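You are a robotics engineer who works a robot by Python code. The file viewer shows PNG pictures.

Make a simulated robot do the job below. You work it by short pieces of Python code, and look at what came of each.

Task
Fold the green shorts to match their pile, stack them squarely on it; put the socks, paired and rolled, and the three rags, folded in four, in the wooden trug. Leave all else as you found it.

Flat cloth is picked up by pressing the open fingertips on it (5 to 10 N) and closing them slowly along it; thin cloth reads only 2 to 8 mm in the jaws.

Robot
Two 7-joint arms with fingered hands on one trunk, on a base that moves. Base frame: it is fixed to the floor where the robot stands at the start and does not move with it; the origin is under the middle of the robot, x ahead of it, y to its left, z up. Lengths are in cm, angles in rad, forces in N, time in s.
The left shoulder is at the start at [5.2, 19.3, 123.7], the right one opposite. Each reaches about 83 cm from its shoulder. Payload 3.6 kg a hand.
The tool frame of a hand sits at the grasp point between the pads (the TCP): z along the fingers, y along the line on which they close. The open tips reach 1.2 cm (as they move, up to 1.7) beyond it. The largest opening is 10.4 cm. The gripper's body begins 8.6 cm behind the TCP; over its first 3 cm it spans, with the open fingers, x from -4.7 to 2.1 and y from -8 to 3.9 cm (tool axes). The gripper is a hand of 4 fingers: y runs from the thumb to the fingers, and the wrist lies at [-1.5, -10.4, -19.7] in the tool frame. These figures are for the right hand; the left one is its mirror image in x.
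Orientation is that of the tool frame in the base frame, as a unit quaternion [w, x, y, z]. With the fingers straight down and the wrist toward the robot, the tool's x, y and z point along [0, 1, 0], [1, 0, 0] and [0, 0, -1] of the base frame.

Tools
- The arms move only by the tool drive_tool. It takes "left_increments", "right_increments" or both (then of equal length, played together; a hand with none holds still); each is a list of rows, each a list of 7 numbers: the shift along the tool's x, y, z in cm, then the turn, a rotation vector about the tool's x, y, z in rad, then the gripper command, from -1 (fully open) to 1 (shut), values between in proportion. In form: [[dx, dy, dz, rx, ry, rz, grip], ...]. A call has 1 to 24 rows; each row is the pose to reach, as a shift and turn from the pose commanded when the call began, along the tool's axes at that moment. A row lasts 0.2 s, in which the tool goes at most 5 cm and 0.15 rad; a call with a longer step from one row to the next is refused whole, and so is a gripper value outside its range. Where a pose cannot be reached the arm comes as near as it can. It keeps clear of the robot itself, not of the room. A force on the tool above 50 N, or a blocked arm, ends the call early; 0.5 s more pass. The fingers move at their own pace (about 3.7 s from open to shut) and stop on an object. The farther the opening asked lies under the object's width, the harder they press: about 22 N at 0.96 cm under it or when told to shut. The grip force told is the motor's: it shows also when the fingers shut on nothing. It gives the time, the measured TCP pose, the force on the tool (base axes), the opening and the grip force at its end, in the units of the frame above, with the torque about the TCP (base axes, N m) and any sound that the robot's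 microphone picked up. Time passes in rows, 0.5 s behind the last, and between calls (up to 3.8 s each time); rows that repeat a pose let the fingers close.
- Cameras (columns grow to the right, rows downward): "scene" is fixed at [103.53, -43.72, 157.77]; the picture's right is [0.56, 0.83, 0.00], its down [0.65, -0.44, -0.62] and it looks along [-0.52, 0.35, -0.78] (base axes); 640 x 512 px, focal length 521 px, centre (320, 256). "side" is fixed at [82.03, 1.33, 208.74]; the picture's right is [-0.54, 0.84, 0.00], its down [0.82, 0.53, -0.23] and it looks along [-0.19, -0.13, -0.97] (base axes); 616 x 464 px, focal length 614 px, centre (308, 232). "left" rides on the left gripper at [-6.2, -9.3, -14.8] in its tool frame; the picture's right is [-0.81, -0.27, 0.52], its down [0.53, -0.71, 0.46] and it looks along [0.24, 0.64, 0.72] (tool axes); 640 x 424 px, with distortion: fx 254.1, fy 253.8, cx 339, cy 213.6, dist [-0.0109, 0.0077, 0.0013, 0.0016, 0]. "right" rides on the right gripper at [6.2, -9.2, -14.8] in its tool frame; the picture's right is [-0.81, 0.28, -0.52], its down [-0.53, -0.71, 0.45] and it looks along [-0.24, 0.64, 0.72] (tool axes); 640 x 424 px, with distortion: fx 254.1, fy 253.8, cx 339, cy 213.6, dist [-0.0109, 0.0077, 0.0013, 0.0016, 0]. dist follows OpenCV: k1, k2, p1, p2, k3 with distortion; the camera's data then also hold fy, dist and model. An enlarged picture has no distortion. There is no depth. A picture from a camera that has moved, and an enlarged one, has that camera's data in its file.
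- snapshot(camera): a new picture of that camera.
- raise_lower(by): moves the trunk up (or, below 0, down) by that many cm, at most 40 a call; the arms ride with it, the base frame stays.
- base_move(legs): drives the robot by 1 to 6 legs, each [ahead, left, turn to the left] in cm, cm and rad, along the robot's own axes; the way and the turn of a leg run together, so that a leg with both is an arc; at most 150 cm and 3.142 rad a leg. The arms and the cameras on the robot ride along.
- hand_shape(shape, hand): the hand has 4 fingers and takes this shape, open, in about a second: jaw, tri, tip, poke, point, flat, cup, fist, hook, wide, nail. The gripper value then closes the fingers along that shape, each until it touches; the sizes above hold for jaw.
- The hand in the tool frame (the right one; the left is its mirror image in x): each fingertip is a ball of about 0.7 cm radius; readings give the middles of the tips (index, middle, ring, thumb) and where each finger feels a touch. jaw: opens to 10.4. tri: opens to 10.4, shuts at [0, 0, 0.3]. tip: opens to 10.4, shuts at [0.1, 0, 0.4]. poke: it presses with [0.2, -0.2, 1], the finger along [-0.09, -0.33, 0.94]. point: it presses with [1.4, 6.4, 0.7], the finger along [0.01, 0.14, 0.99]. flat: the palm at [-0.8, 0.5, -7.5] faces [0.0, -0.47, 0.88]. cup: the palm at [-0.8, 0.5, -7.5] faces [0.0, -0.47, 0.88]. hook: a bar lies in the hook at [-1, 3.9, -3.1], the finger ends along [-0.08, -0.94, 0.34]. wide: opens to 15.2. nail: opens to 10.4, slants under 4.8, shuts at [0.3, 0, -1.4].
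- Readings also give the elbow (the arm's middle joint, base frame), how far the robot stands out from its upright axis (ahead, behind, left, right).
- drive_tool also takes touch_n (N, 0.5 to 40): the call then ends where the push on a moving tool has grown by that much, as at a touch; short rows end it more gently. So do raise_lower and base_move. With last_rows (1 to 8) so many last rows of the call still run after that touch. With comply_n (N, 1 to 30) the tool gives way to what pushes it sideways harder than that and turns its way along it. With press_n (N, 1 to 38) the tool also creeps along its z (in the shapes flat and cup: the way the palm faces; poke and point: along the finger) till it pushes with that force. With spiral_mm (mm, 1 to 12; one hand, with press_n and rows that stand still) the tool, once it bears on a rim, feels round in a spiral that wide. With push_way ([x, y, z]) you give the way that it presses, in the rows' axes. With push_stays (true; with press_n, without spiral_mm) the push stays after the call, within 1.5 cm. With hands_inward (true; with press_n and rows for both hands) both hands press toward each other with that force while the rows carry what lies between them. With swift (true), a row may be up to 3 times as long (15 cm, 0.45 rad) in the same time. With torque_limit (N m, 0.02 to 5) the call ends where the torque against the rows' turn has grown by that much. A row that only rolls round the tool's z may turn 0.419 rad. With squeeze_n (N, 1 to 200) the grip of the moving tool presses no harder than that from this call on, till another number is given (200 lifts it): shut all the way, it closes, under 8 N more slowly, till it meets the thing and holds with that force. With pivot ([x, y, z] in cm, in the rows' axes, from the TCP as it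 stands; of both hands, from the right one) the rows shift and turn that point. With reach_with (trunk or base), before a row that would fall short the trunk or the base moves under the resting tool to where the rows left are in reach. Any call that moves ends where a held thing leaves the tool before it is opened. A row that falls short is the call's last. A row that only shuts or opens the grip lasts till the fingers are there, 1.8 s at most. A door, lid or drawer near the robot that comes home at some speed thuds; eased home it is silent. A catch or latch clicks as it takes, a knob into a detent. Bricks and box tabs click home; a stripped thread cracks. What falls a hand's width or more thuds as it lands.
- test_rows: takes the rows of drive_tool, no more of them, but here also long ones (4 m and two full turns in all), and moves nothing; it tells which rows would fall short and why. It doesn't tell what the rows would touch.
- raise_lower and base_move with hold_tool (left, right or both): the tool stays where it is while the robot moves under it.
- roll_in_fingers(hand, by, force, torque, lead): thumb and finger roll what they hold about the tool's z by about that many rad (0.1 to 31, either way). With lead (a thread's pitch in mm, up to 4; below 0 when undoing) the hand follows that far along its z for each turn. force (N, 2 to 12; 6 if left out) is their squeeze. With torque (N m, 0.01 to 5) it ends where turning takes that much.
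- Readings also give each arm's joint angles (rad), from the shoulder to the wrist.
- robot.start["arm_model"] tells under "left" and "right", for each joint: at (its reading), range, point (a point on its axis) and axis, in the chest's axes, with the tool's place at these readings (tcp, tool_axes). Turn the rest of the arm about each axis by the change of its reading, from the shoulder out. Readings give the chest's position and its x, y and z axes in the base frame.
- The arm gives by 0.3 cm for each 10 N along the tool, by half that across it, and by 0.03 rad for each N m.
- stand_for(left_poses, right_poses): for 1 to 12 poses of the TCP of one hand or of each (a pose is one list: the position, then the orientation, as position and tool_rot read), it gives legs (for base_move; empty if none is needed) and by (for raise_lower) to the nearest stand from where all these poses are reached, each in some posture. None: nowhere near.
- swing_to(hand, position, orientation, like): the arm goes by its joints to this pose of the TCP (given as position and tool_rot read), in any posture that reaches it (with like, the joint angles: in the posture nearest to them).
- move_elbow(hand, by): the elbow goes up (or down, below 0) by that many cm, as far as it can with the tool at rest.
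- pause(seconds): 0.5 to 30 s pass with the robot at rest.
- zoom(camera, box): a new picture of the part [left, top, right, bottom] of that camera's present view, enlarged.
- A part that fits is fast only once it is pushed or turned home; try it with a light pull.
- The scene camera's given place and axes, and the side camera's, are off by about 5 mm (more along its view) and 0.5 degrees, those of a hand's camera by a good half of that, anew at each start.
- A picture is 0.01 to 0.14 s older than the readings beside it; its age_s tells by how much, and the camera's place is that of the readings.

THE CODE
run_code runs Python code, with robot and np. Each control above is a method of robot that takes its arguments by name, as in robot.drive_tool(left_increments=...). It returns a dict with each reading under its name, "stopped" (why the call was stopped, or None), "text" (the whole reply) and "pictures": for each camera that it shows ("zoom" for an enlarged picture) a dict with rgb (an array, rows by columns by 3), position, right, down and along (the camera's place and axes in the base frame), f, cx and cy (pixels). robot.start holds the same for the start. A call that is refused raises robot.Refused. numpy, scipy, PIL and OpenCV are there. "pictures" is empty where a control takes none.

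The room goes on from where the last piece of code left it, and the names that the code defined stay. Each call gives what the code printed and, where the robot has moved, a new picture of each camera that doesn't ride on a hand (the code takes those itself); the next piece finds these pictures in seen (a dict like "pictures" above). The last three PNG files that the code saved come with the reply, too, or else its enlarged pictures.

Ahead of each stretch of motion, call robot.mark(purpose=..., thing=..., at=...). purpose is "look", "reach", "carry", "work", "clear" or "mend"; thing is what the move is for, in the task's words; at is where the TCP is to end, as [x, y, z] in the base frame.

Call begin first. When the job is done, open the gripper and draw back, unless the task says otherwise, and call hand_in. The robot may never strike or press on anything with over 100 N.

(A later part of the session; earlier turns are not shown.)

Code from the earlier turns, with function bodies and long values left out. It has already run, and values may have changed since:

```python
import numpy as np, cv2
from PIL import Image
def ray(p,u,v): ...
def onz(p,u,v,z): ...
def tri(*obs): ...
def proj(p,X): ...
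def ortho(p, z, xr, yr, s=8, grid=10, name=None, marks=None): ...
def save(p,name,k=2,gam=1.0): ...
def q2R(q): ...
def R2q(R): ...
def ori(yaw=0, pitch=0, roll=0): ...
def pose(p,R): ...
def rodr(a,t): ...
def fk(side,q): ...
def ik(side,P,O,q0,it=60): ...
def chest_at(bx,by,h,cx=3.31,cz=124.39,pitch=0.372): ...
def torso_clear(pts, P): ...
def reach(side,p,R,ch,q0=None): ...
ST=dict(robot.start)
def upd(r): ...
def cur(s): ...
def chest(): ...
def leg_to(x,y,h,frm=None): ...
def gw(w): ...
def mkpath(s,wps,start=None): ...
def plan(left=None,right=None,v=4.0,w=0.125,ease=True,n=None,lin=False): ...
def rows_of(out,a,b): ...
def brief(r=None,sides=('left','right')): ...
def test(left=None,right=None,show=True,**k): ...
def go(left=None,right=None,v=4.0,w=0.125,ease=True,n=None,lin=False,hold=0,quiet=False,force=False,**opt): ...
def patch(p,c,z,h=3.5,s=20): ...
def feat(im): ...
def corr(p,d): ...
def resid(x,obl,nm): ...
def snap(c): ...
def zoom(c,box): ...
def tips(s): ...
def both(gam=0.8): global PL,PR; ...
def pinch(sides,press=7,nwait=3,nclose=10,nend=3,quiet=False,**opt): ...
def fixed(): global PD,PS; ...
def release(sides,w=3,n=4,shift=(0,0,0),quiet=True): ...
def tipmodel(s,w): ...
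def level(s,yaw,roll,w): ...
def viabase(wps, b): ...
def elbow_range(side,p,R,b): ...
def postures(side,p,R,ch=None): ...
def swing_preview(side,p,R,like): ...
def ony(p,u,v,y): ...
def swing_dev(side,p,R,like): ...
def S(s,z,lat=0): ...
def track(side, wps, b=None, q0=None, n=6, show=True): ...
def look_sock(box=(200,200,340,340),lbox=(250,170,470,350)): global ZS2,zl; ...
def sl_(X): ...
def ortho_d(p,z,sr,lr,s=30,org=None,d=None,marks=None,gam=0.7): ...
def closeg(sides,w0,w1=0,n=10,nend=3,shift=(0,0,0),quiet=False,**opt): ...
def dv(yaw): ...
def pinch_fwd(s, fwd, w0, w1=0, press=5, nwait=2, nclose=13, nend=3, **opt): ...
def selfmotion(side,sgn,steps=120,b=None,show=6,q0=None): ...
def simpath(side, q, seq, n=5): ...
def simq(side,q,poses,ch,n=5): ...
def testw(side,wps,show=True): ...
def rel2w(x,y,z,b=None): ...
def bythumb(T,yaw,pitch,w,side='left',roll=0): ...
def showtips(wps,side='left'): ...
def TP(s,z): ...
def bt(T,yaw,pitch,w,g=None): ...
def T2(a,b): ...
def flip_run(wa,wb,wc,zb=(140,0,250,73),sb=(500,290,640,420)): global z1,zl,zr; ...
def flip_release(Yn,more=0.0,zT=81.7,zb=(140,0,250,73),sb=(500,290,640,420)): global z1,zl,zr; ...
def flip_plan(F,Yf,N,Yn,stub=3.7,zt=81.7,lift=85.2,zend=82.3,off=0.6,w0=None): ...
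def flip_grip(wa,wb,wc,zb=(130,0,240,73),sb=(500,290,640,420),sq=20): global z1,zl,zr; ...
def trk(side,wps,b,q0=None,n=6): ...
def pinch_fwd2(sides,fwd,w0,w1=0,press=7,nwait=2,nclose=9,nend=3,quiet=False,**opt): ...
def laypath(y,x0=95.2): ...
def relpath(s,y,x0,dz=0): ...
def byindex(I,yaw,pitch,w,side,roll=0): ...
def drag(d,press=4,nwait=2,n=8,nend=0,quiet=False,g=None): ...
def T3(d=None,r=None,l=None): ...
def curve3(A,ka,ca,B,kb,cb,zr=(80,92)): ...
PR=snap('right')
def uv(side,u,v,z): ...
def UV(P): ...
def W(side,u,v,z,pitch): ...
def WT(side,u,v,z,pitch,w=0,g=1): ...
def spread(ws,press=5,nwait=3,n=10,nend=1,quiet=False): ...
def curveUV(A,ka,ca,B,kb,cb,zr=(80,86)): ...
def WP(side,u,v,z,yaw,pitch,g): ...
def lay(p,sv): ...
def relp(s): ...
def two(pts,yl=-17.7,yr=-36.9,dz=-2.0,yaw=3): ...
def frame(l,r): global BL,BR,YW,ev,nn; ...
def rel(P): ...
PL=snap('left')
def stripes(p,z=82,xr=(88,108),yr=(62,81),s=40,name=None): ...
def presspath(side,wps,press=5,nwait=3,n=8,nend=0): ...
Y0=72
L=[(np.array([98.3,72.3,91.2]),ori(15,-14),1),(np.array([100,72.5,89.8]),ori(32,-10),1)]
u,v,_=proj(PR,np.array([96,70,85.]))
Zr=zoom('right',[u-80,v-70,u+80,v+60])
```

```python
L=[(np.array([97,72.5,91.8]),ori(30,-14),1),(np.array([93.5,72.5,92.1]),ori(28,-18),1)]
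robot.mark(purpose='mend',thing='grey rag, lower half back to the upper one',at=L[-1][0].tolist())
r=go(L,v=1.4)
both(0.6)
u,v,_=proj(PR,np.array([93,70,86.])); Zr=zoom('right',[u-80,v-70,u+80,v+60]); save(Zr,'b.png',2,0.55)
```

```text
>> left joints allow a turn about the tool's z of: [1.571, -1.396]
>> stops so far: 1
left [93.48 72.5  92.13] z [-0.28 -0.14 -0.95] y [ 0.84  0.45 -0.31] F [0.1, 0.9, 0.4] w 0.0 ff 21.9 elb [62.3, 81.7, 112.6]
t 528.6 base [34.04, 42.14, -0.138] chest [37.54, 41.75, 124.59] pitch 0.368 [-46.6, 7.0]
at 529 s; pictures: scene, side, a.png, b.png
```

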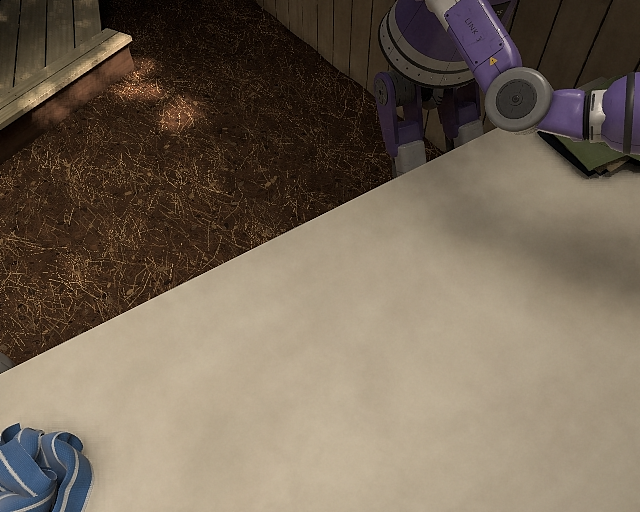

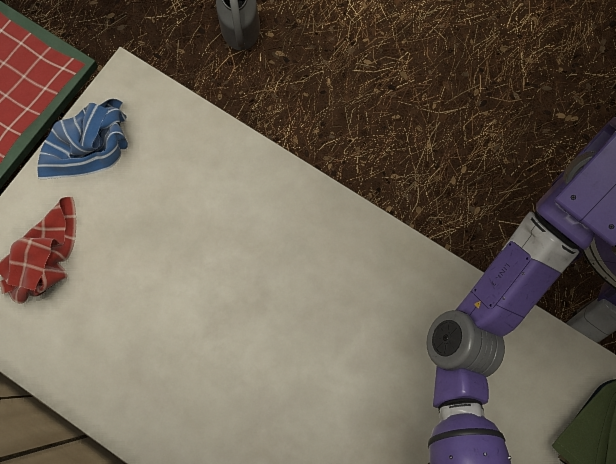

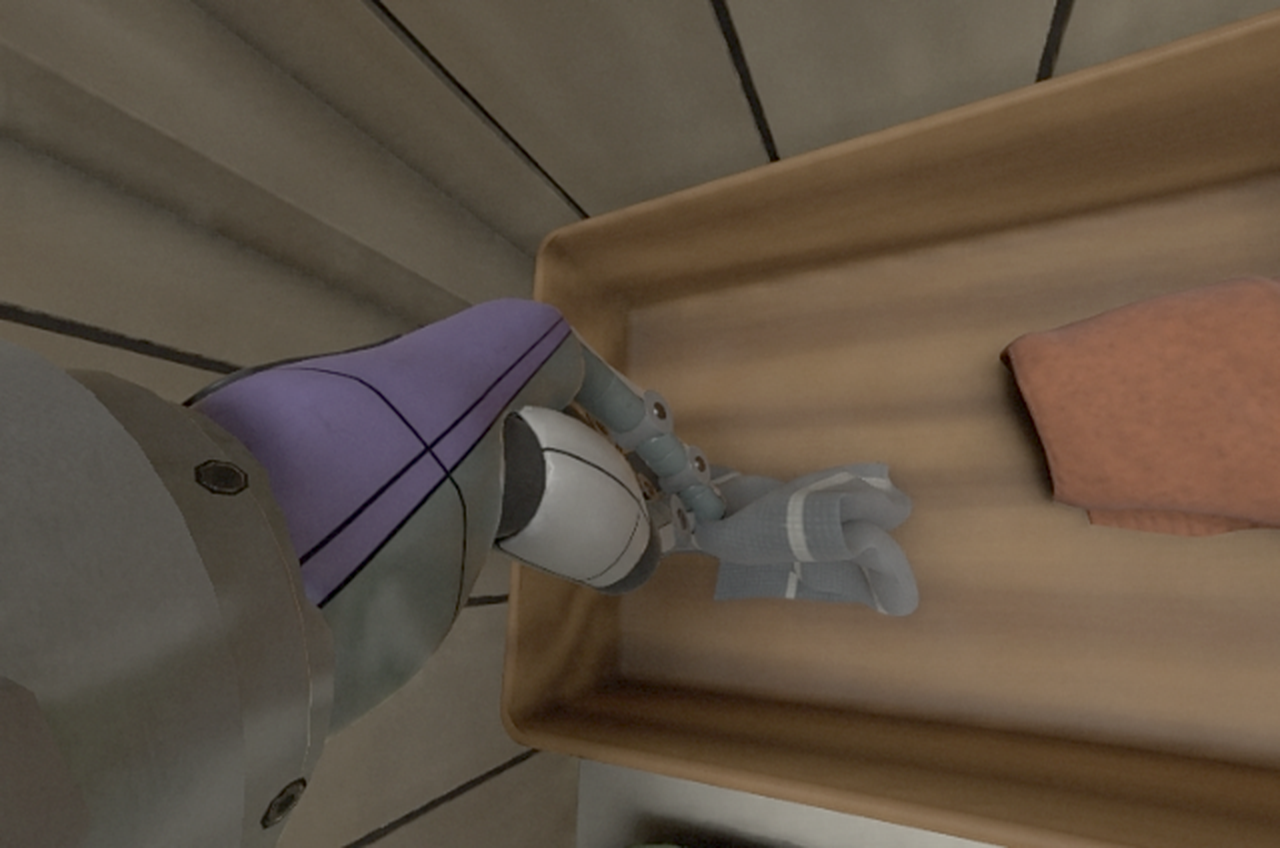

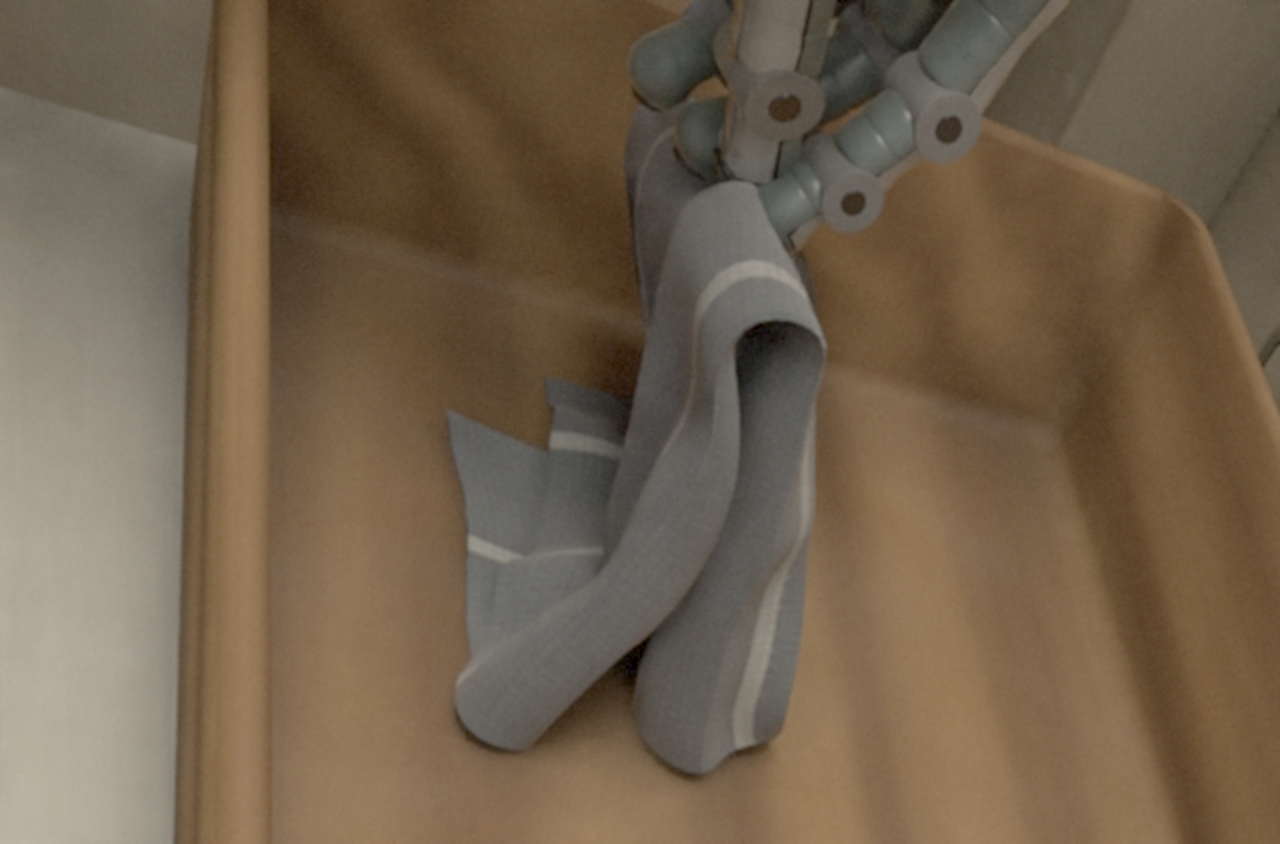

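```python
L=[(np.array([92.3,72.5,92.9]),ori(28,-20),1),(np.array([90.8,72.5,92.8]),ori(28,-22),1),(np.array([91.6,72.5,92.1]),ori(28,-22),1),(np.array([94.3,72.5,91.8]),ori(28,-20),1),(np.array([97.2,72.5,90.7]),ori(28,-16),1),(np.array([100,72.5,88.6]),ori(27,-10),1)]
robot.mark(purpose='carry',thing='grey rag, folded in four',at=[103.3,72.5,83.0])
r=go(L,v=1.3)
both(0.6)
u,v,_=proj(PR,np.array([96,70,84.])); Zr=zoom('right',[u-70,v-65,u+70,v+45]); save(Zr,'b.png',2,0.55)
```

```text
>> left joints allow a turn about the tool's z of: [1.047, -0.873]
>> stops so far: 1
left [99.97 72.49 88.63] z [-0.16 -0.08 -0.98] y [ 0.88  0.45 -0.18] F [0.2, 0.4, 0.2] w 0.0 ff 22.1 elb [65.1, 77.5, 111.1]
t 531.7 base [34.04, 42.14, -0.138] chest [37.53, 41.76, 124.59] pitch 0.368 [-46.6, 7.0]
at 532 s; pictures: scene, side, a.png, b.png
```

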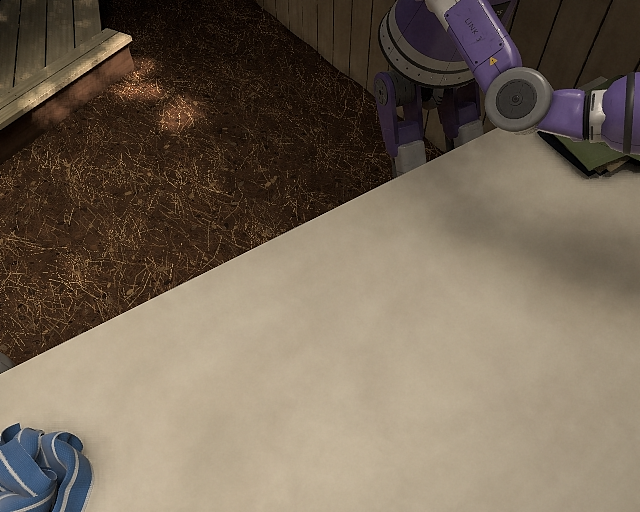

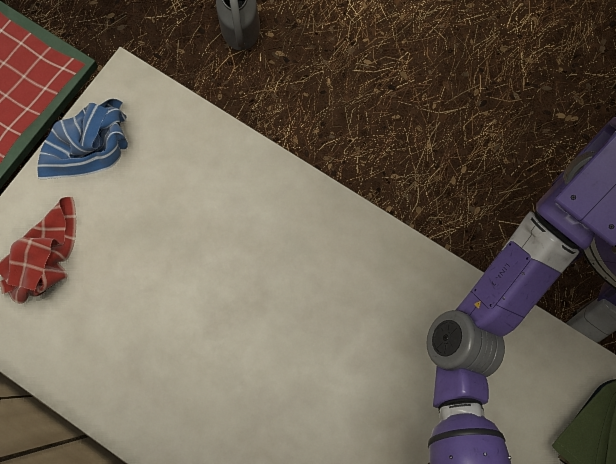

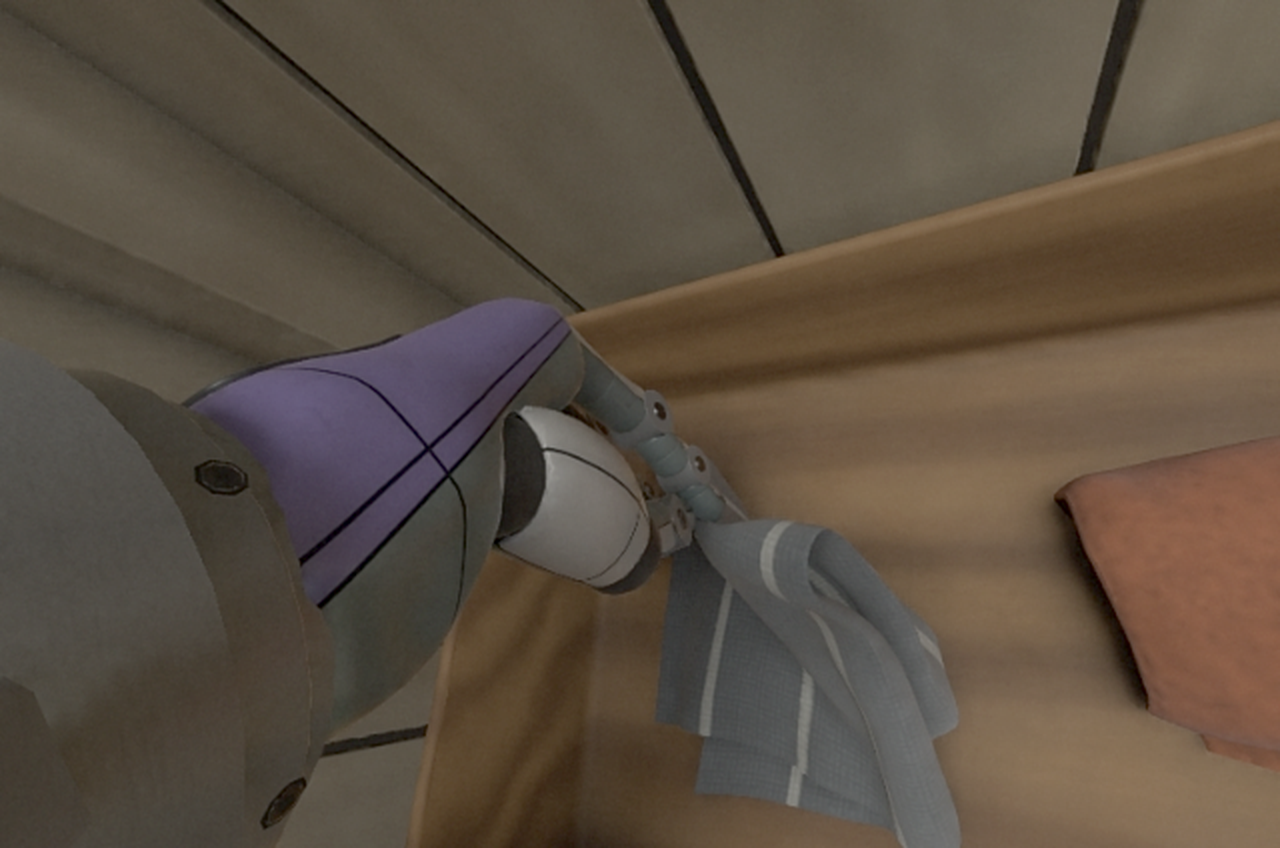

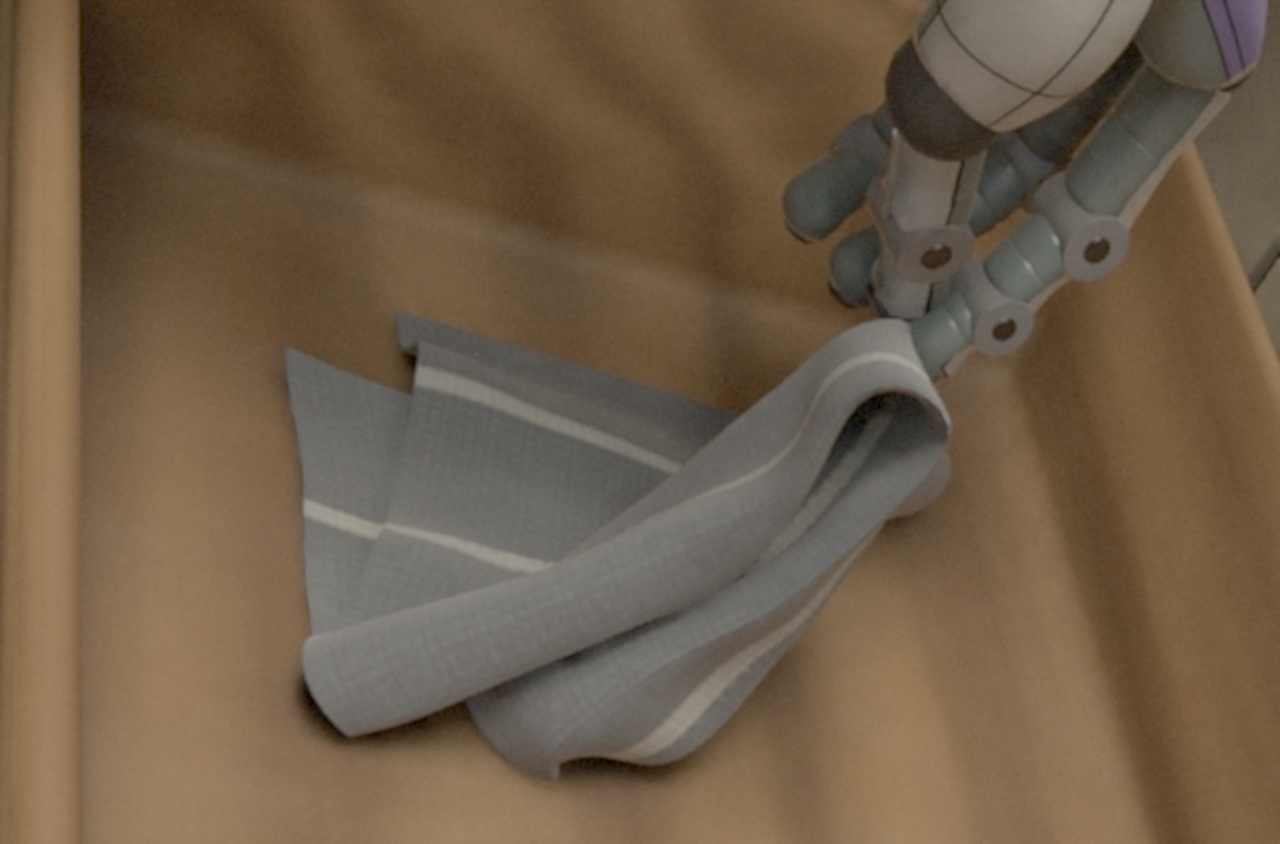

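```python
L=[(np.array([102,71.3,86.3]),ori(25,-5),1),(np.array([102.8,70.3,83.6]),ori(22,2),1)]
robot.mark(purpose='mend',thing='grey rag, set down for a new grip',at=L[-1][0].tolist())
r=go(L,v=1.4,quiet=True)
r=release(['left'],w=2.4,n=4,shift=(-0.3,0,0.3))
both(0.6)
u,v,_=proj(PR,np.array([96,70,84.])); Zr=zoom('right',[u-70,v-65,u+70,v+45]); save(Zr,'b.png',2,0.55); brief(r)
```

```text
>> left joints allow a turn about the tool's z of: [1.047, -0.873]
>> stops so far: 1
left [102.52  70.29  83.87] z [ 0.03  0.02 -1.  ] y [0.93 0.37 0.04] F [0.5, 0.5, 0.4] w 2.36 ff 0.1 elb [64.5, 76.1, 108.5]
right [93.97 45.01 98.51] z [ 0.05  0.07 -1.  ] y [0.57 0.81 0.08] F [0.3, -0.2, -0.3] w 3.24 ff 0.0 elb [64.3, 20.1, 109.3]
t 534.6 base [34.04, 42.14, -0.138] chest [37.52, 41.75, 124.61] pitch 0.367 [-46.6, 7.0]
at 535 s; pictures: scene, side, a.png, b.png
```

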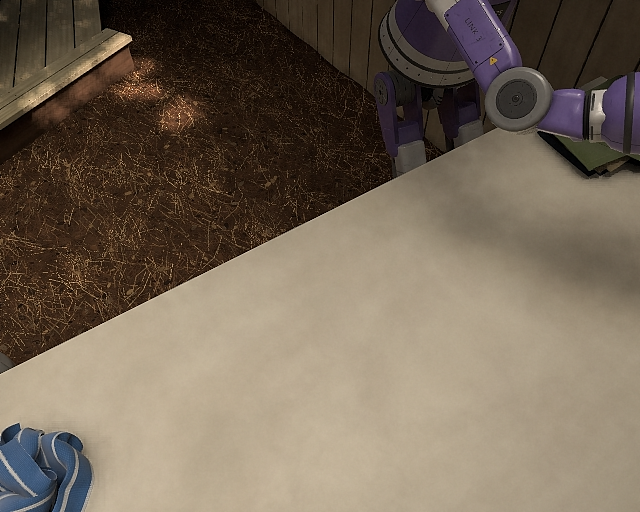

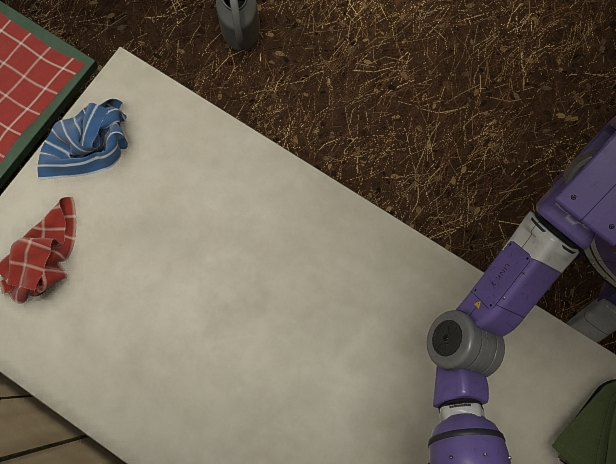

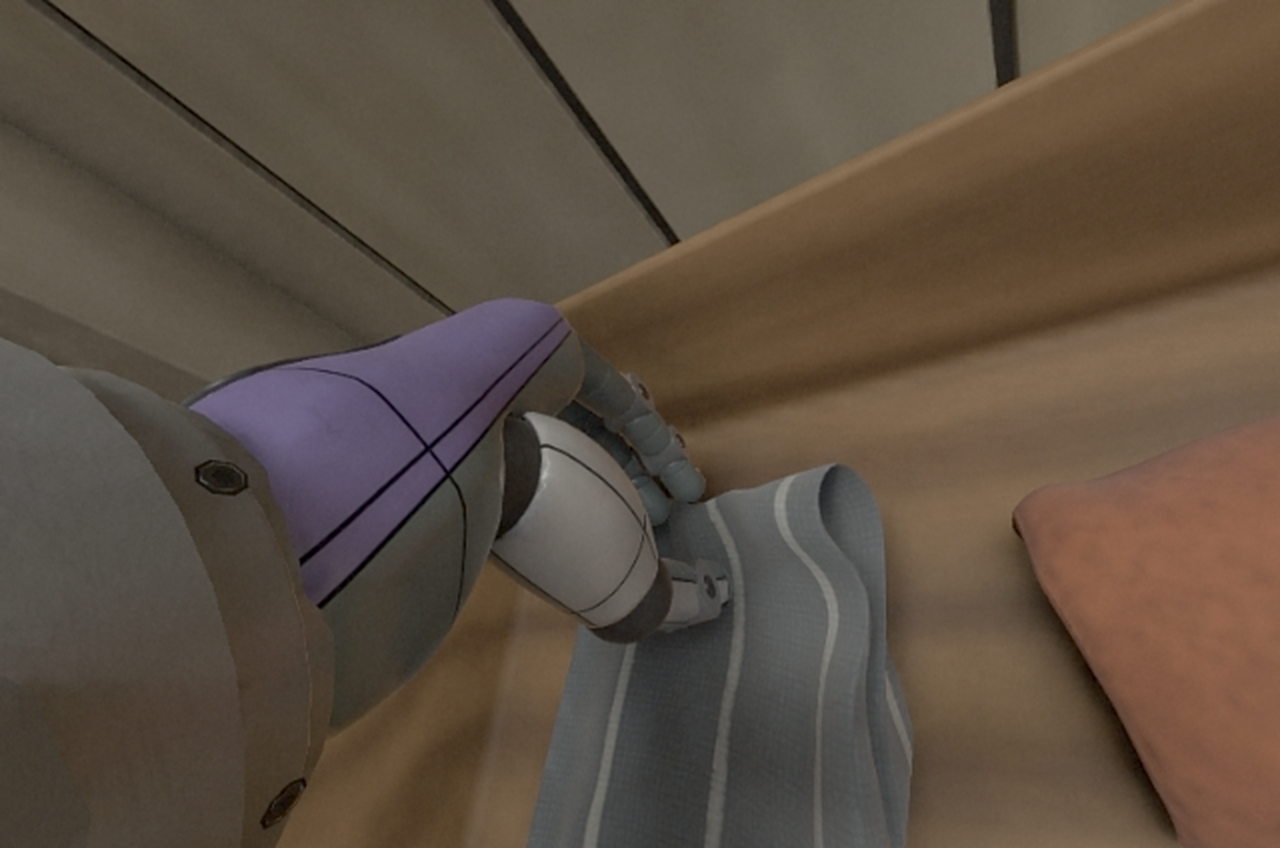

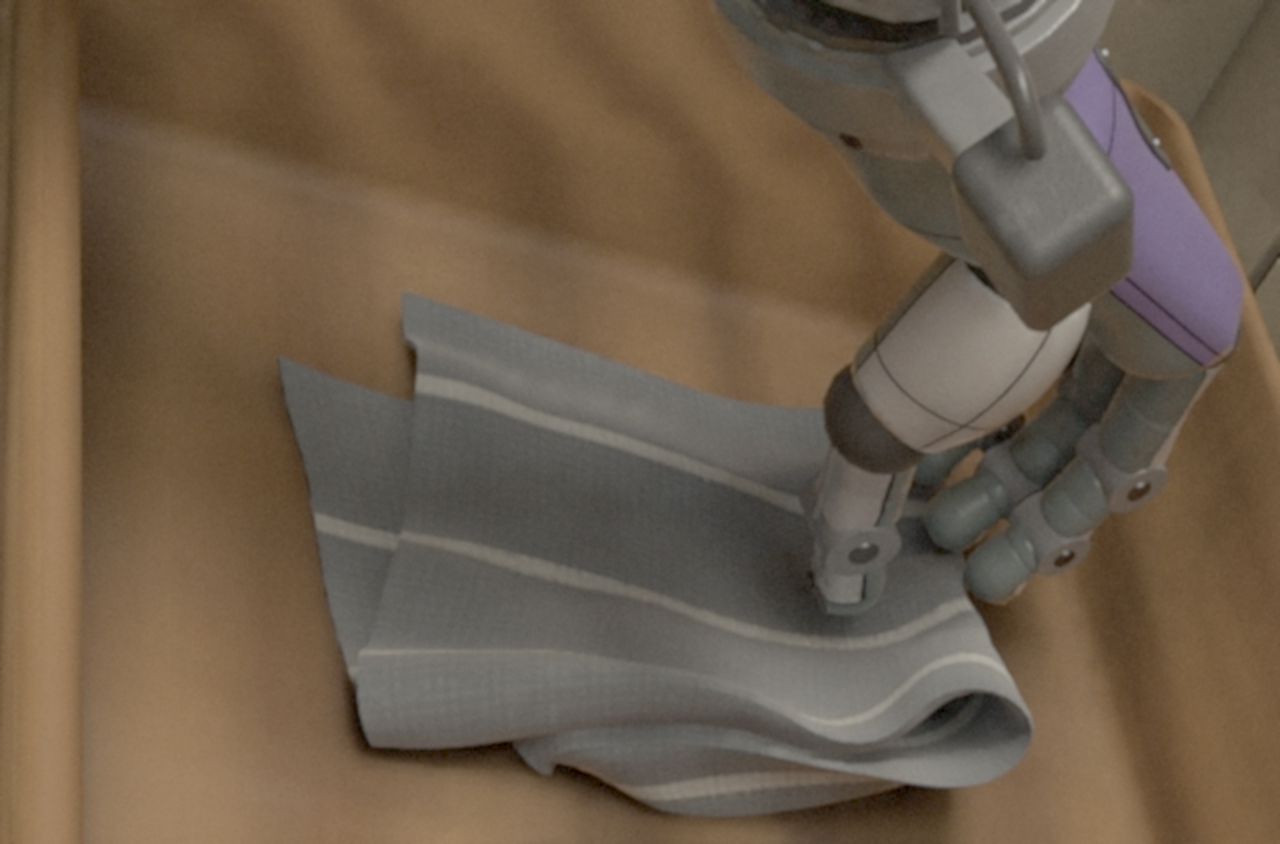

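```python
pl,Rl=cur('left')
L=[(pl+[-0.5,0,3.5],ori(18,2),gw(3)),(np.array([96,71,88.]),ori(8,2),gw(3.6)),(np.array([92.2,71.2,86.]),ori(0,2),gw(3.8))]
robot.mark(purpose='mend',thing='grey rag, grip the end of the upper half',at=[92,71.2,82])
r=go(L,v=2.5)
both(0.6)
Image.fromarray(stripes(PL,81.2,(84,106),(61,82))).save('c.png')
u,v,_=proj(PR,np.array([93,70,87.])); Zr=zoom('right',[u-90,v-90,u+90,v+50]); save(Zr,'b.png',2,0.55)
```

```text
>> left joints allow a turn about the tool's z of: [1.745, -2.443]
>> stops so far: 1
left [92.21 71.16 85.99] z [ 0.04 -0.   -1.  ] y [1.   0.   0.04] F [0.3, 0.7, 0.2] w 3.71 ff 0.1 elb [56.3, 85.9, 112.3]
t 536.4 base [34.04, 42.14, -0.138] chest [37.5, 41.76, 124.66] pitch 0.366 [-46.6, 7.0]
at 536 s; pictures: scene, side, a.png, c.png, b.png
```

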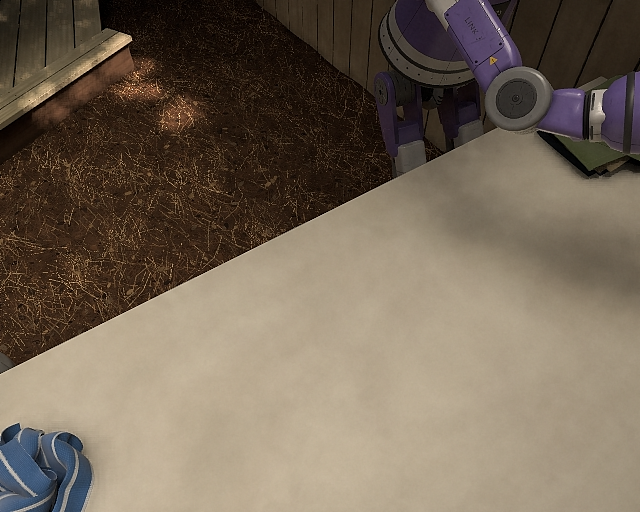

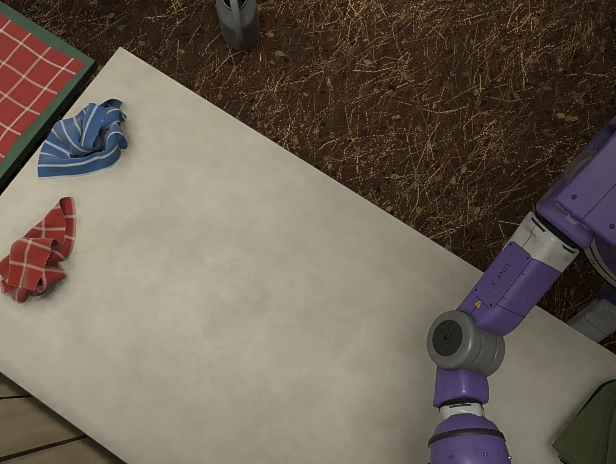

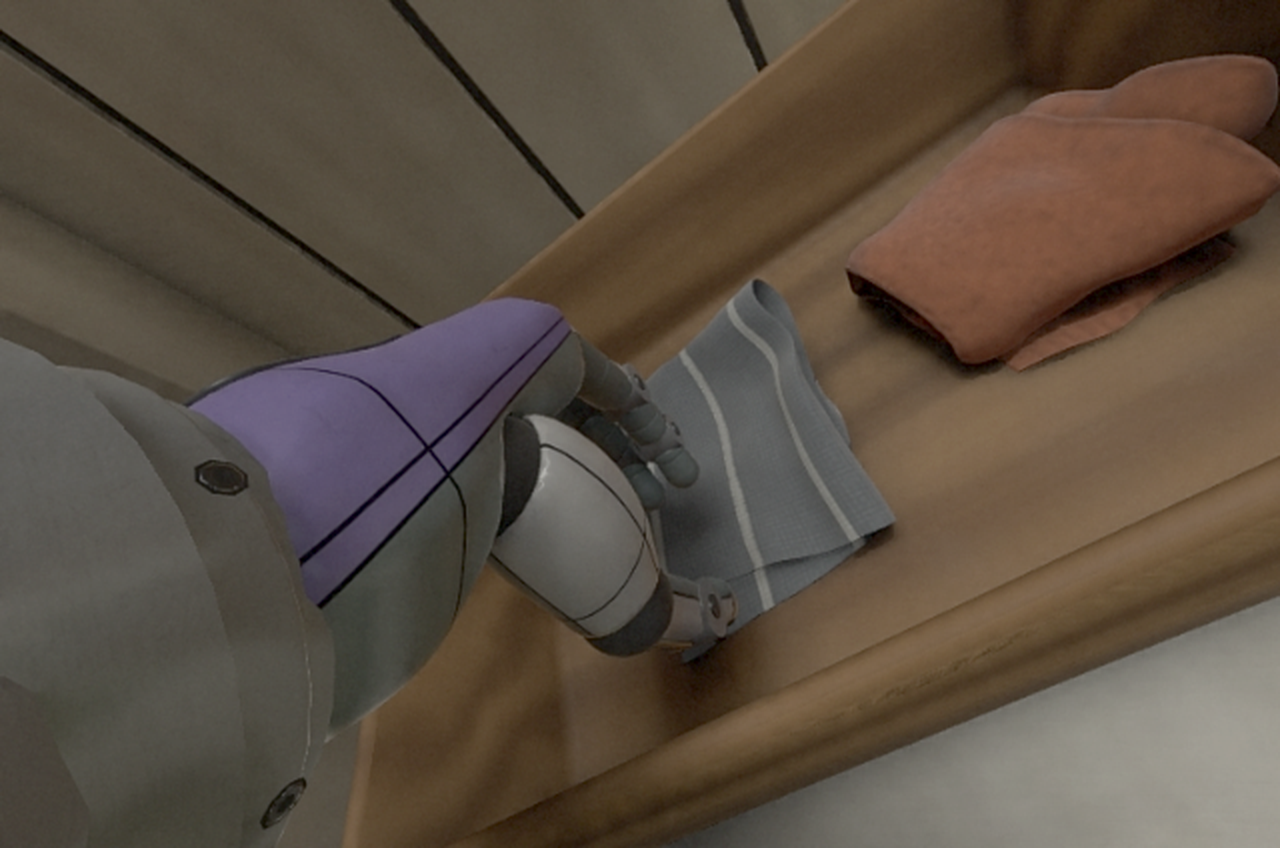

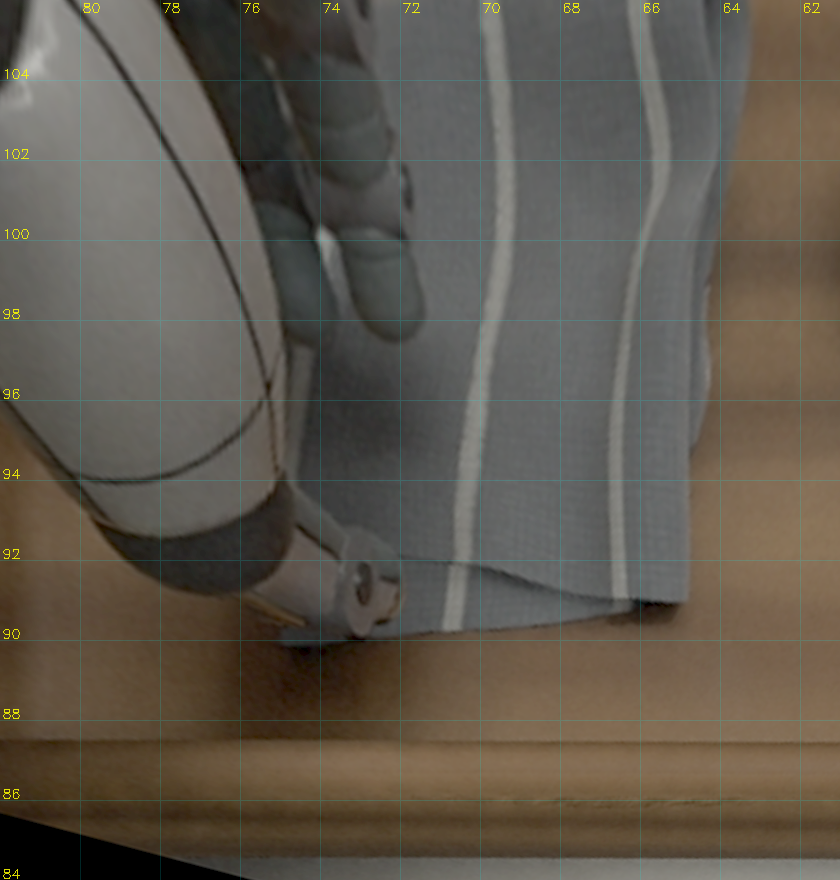

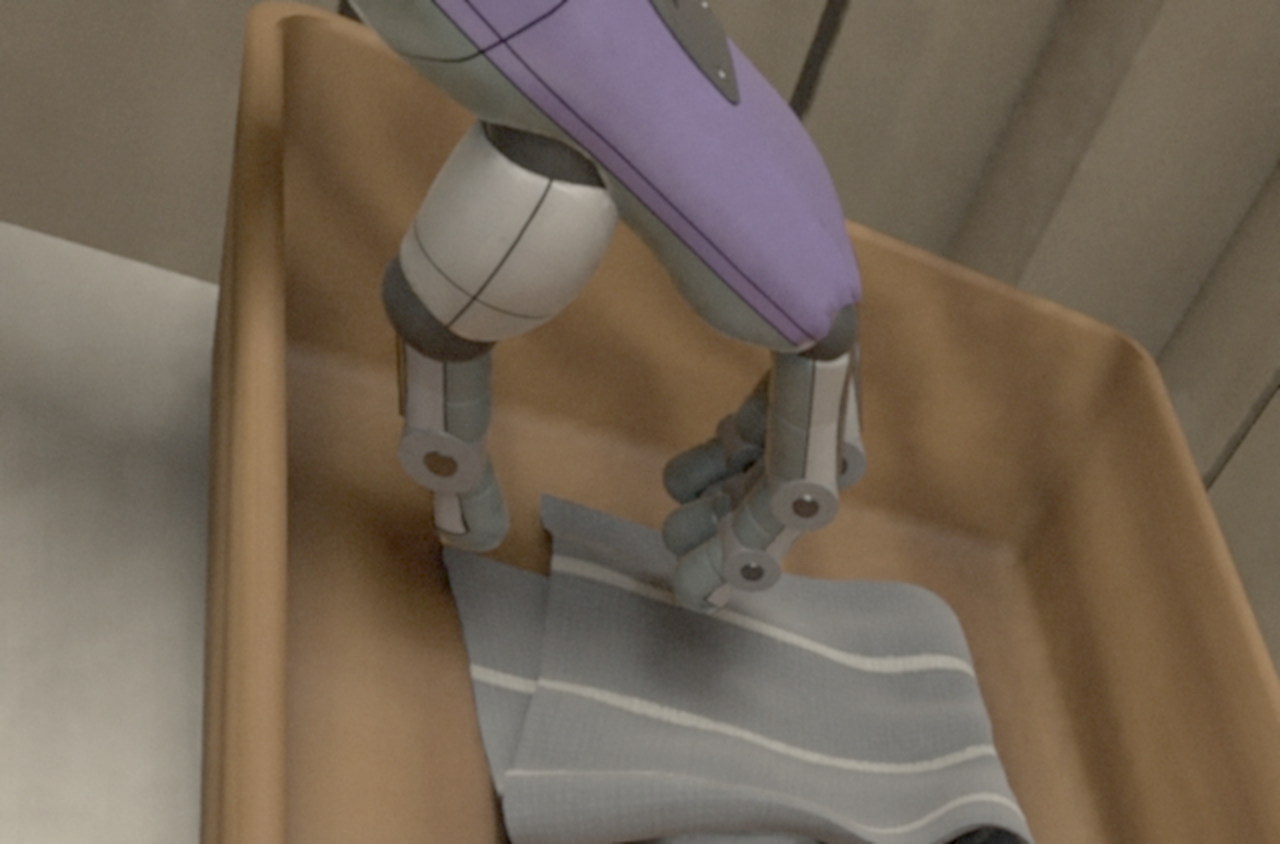

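```python
A=bythumb((89.6,70.4,81.9),0,3,3.5)
go([A],v=1.4,quiet=True,touch_n=10)
r=pinch(['left'],press=7,nwait=3,nclose=10,nend=3,squeeze_n=12)
both(0.6); print(tips('left'),ST['left_fingertips'])
u,v,_=proj(PR,np.array([95,70,84.])); Zr=zoom('right',[u-70,v-65,u+70,v+45]); save(Zr,'b.png',2,0.55)
```

```text
>> left_mean force: [1.23, 0.65, 6.28]
>> right_mean force: [0.33, -0.26, -0.27]
>> left joints allow a turn about the tool's z of: [0.349, -2.443]
>> stops so far: 1
left [92.28 70.42 81.99] z [ 0.06  0.01 -1.  ] y [1.   0.   0.06] F [0.4, 0.4, 7.1] w 0.72 ff 11.9 elb [56.4, 84.7, 109.9]
t 542.3 base [34.04, 42.14, -0.138] chest [37.47, 41.73, 124.66] pitch 0.366 [-46.6, 7.0]
[[93.15 69.77 81.71]
 [92.95 71.54 81.81]
 [92.72 73.25 82.09]
 [92.06 70.31 82.05]] [[-0.66, 0.85, 0.32], [1.12, 0.66, 0.22], [2.83, 0.46, -0.06], [-0.11, -0.22, -0.07]]
at 542 s; pictures: scene, side, a.png, b.png
```

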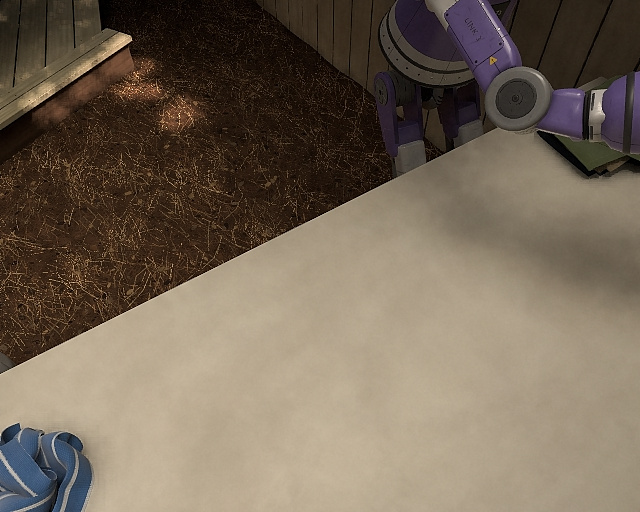

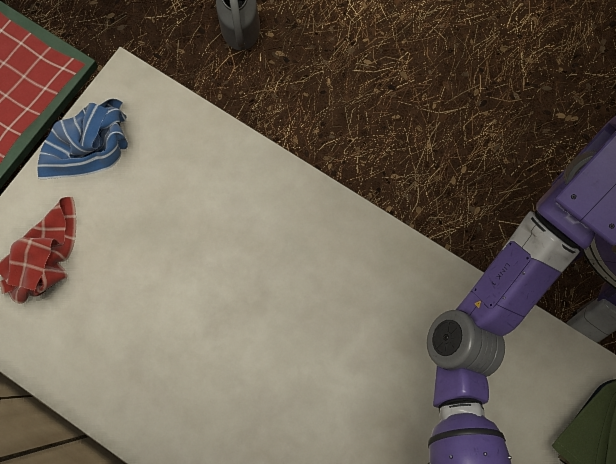

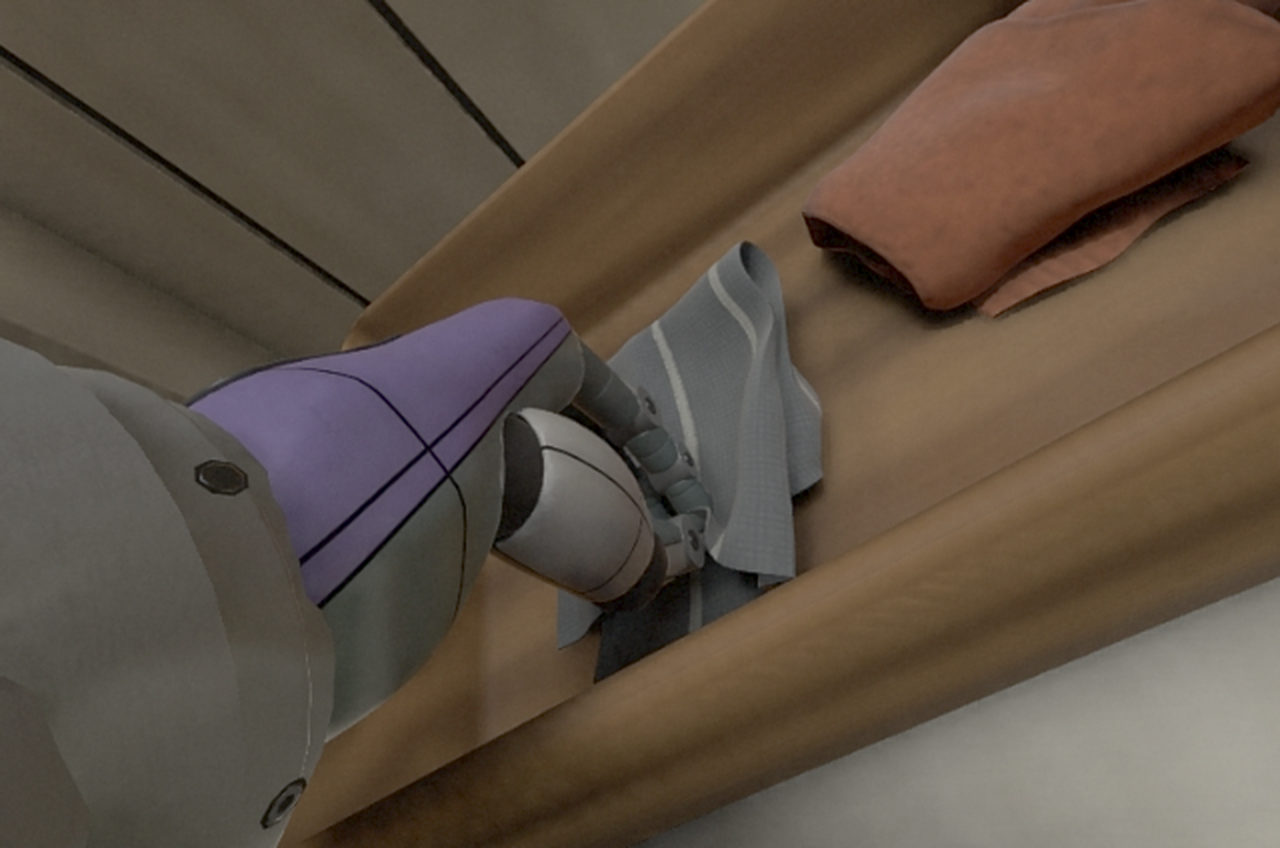

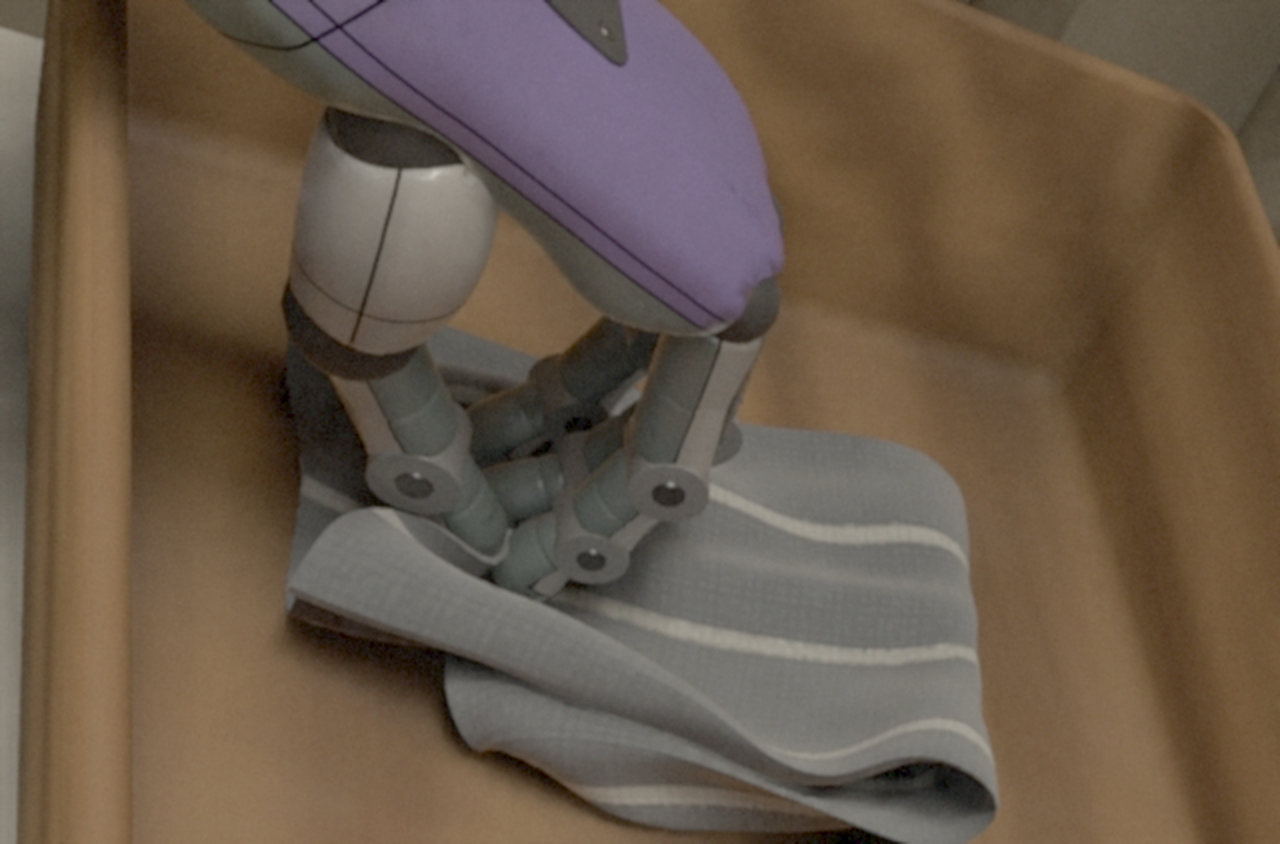

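```python
robot.mark(purpose='mend',thing='grey rag, grip both layers of the end',at=[95,70.4,83])
r=drag({'left':np.array([3.2,0.6,0])},press=5,nwait=0,n=6)
I=tips('left')[0]
A=byindex((I[0]+0.3,I[1],I[2]+1.0),0,5,3.0,'left'); B=byindex((I[0]+0.3,I[1],I[2]+1.9),0,12,3.8,'left')
r=go([A,B],v=1,n=7,ease=False)
both(0.6); print(tips('left'))
Image.fromarray(stripes(PL,81.2,(84,106),(61,82))).save('c.png')
u,v,_=proj(PR,np.array([96,70,84.])); Zr=zoom('right',[u-70,v-65,u+70,v+45]); save(Zr,'b.png',2,0.55)
```

```text
>> left joints allow a turn about the tool's z of: [0.349, -2.094]
>> stops so far: 1
left [95.3  71.02 82.01] z [ 0.05  0.   -1.  ] y [1.   0.   0.05] F [-0.8, 0.4, 3.5] w 0.7 ff 11.5 elb [58.3, 83.11, 109.5]
t 543.8 base [34.04, 42.14, -0.138] chest [37.5, 41.74, 124.66] pitch 0.366 [-46.6, 7.0]
>> left joints allow a turn about the tool's z of: [0.349, -2.793]
>> stops so far: 1
left [93.84 70.98 83.27] z [ 0.21 -0.   -0.98] y [ 0.98 -0.    0.21] F [0.2, 0.3, 0.4] w 3.65 ff 0.1 elb [55.1, 85.1, 109.4]
t 545.7 base [34.04, 42.14, -0.138] chest [37.51, 41.76, 124.66] pitch 0.366 [-46.6, 7.0]
[[96.49 70.43 83.42]
 [96.45 72.12 83.39]
 [96.44 73.76 83.85]
 [91.34 70.95 82.46]]
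at 546 s; pictures: scene, side, a.png, c.png, b.png
```

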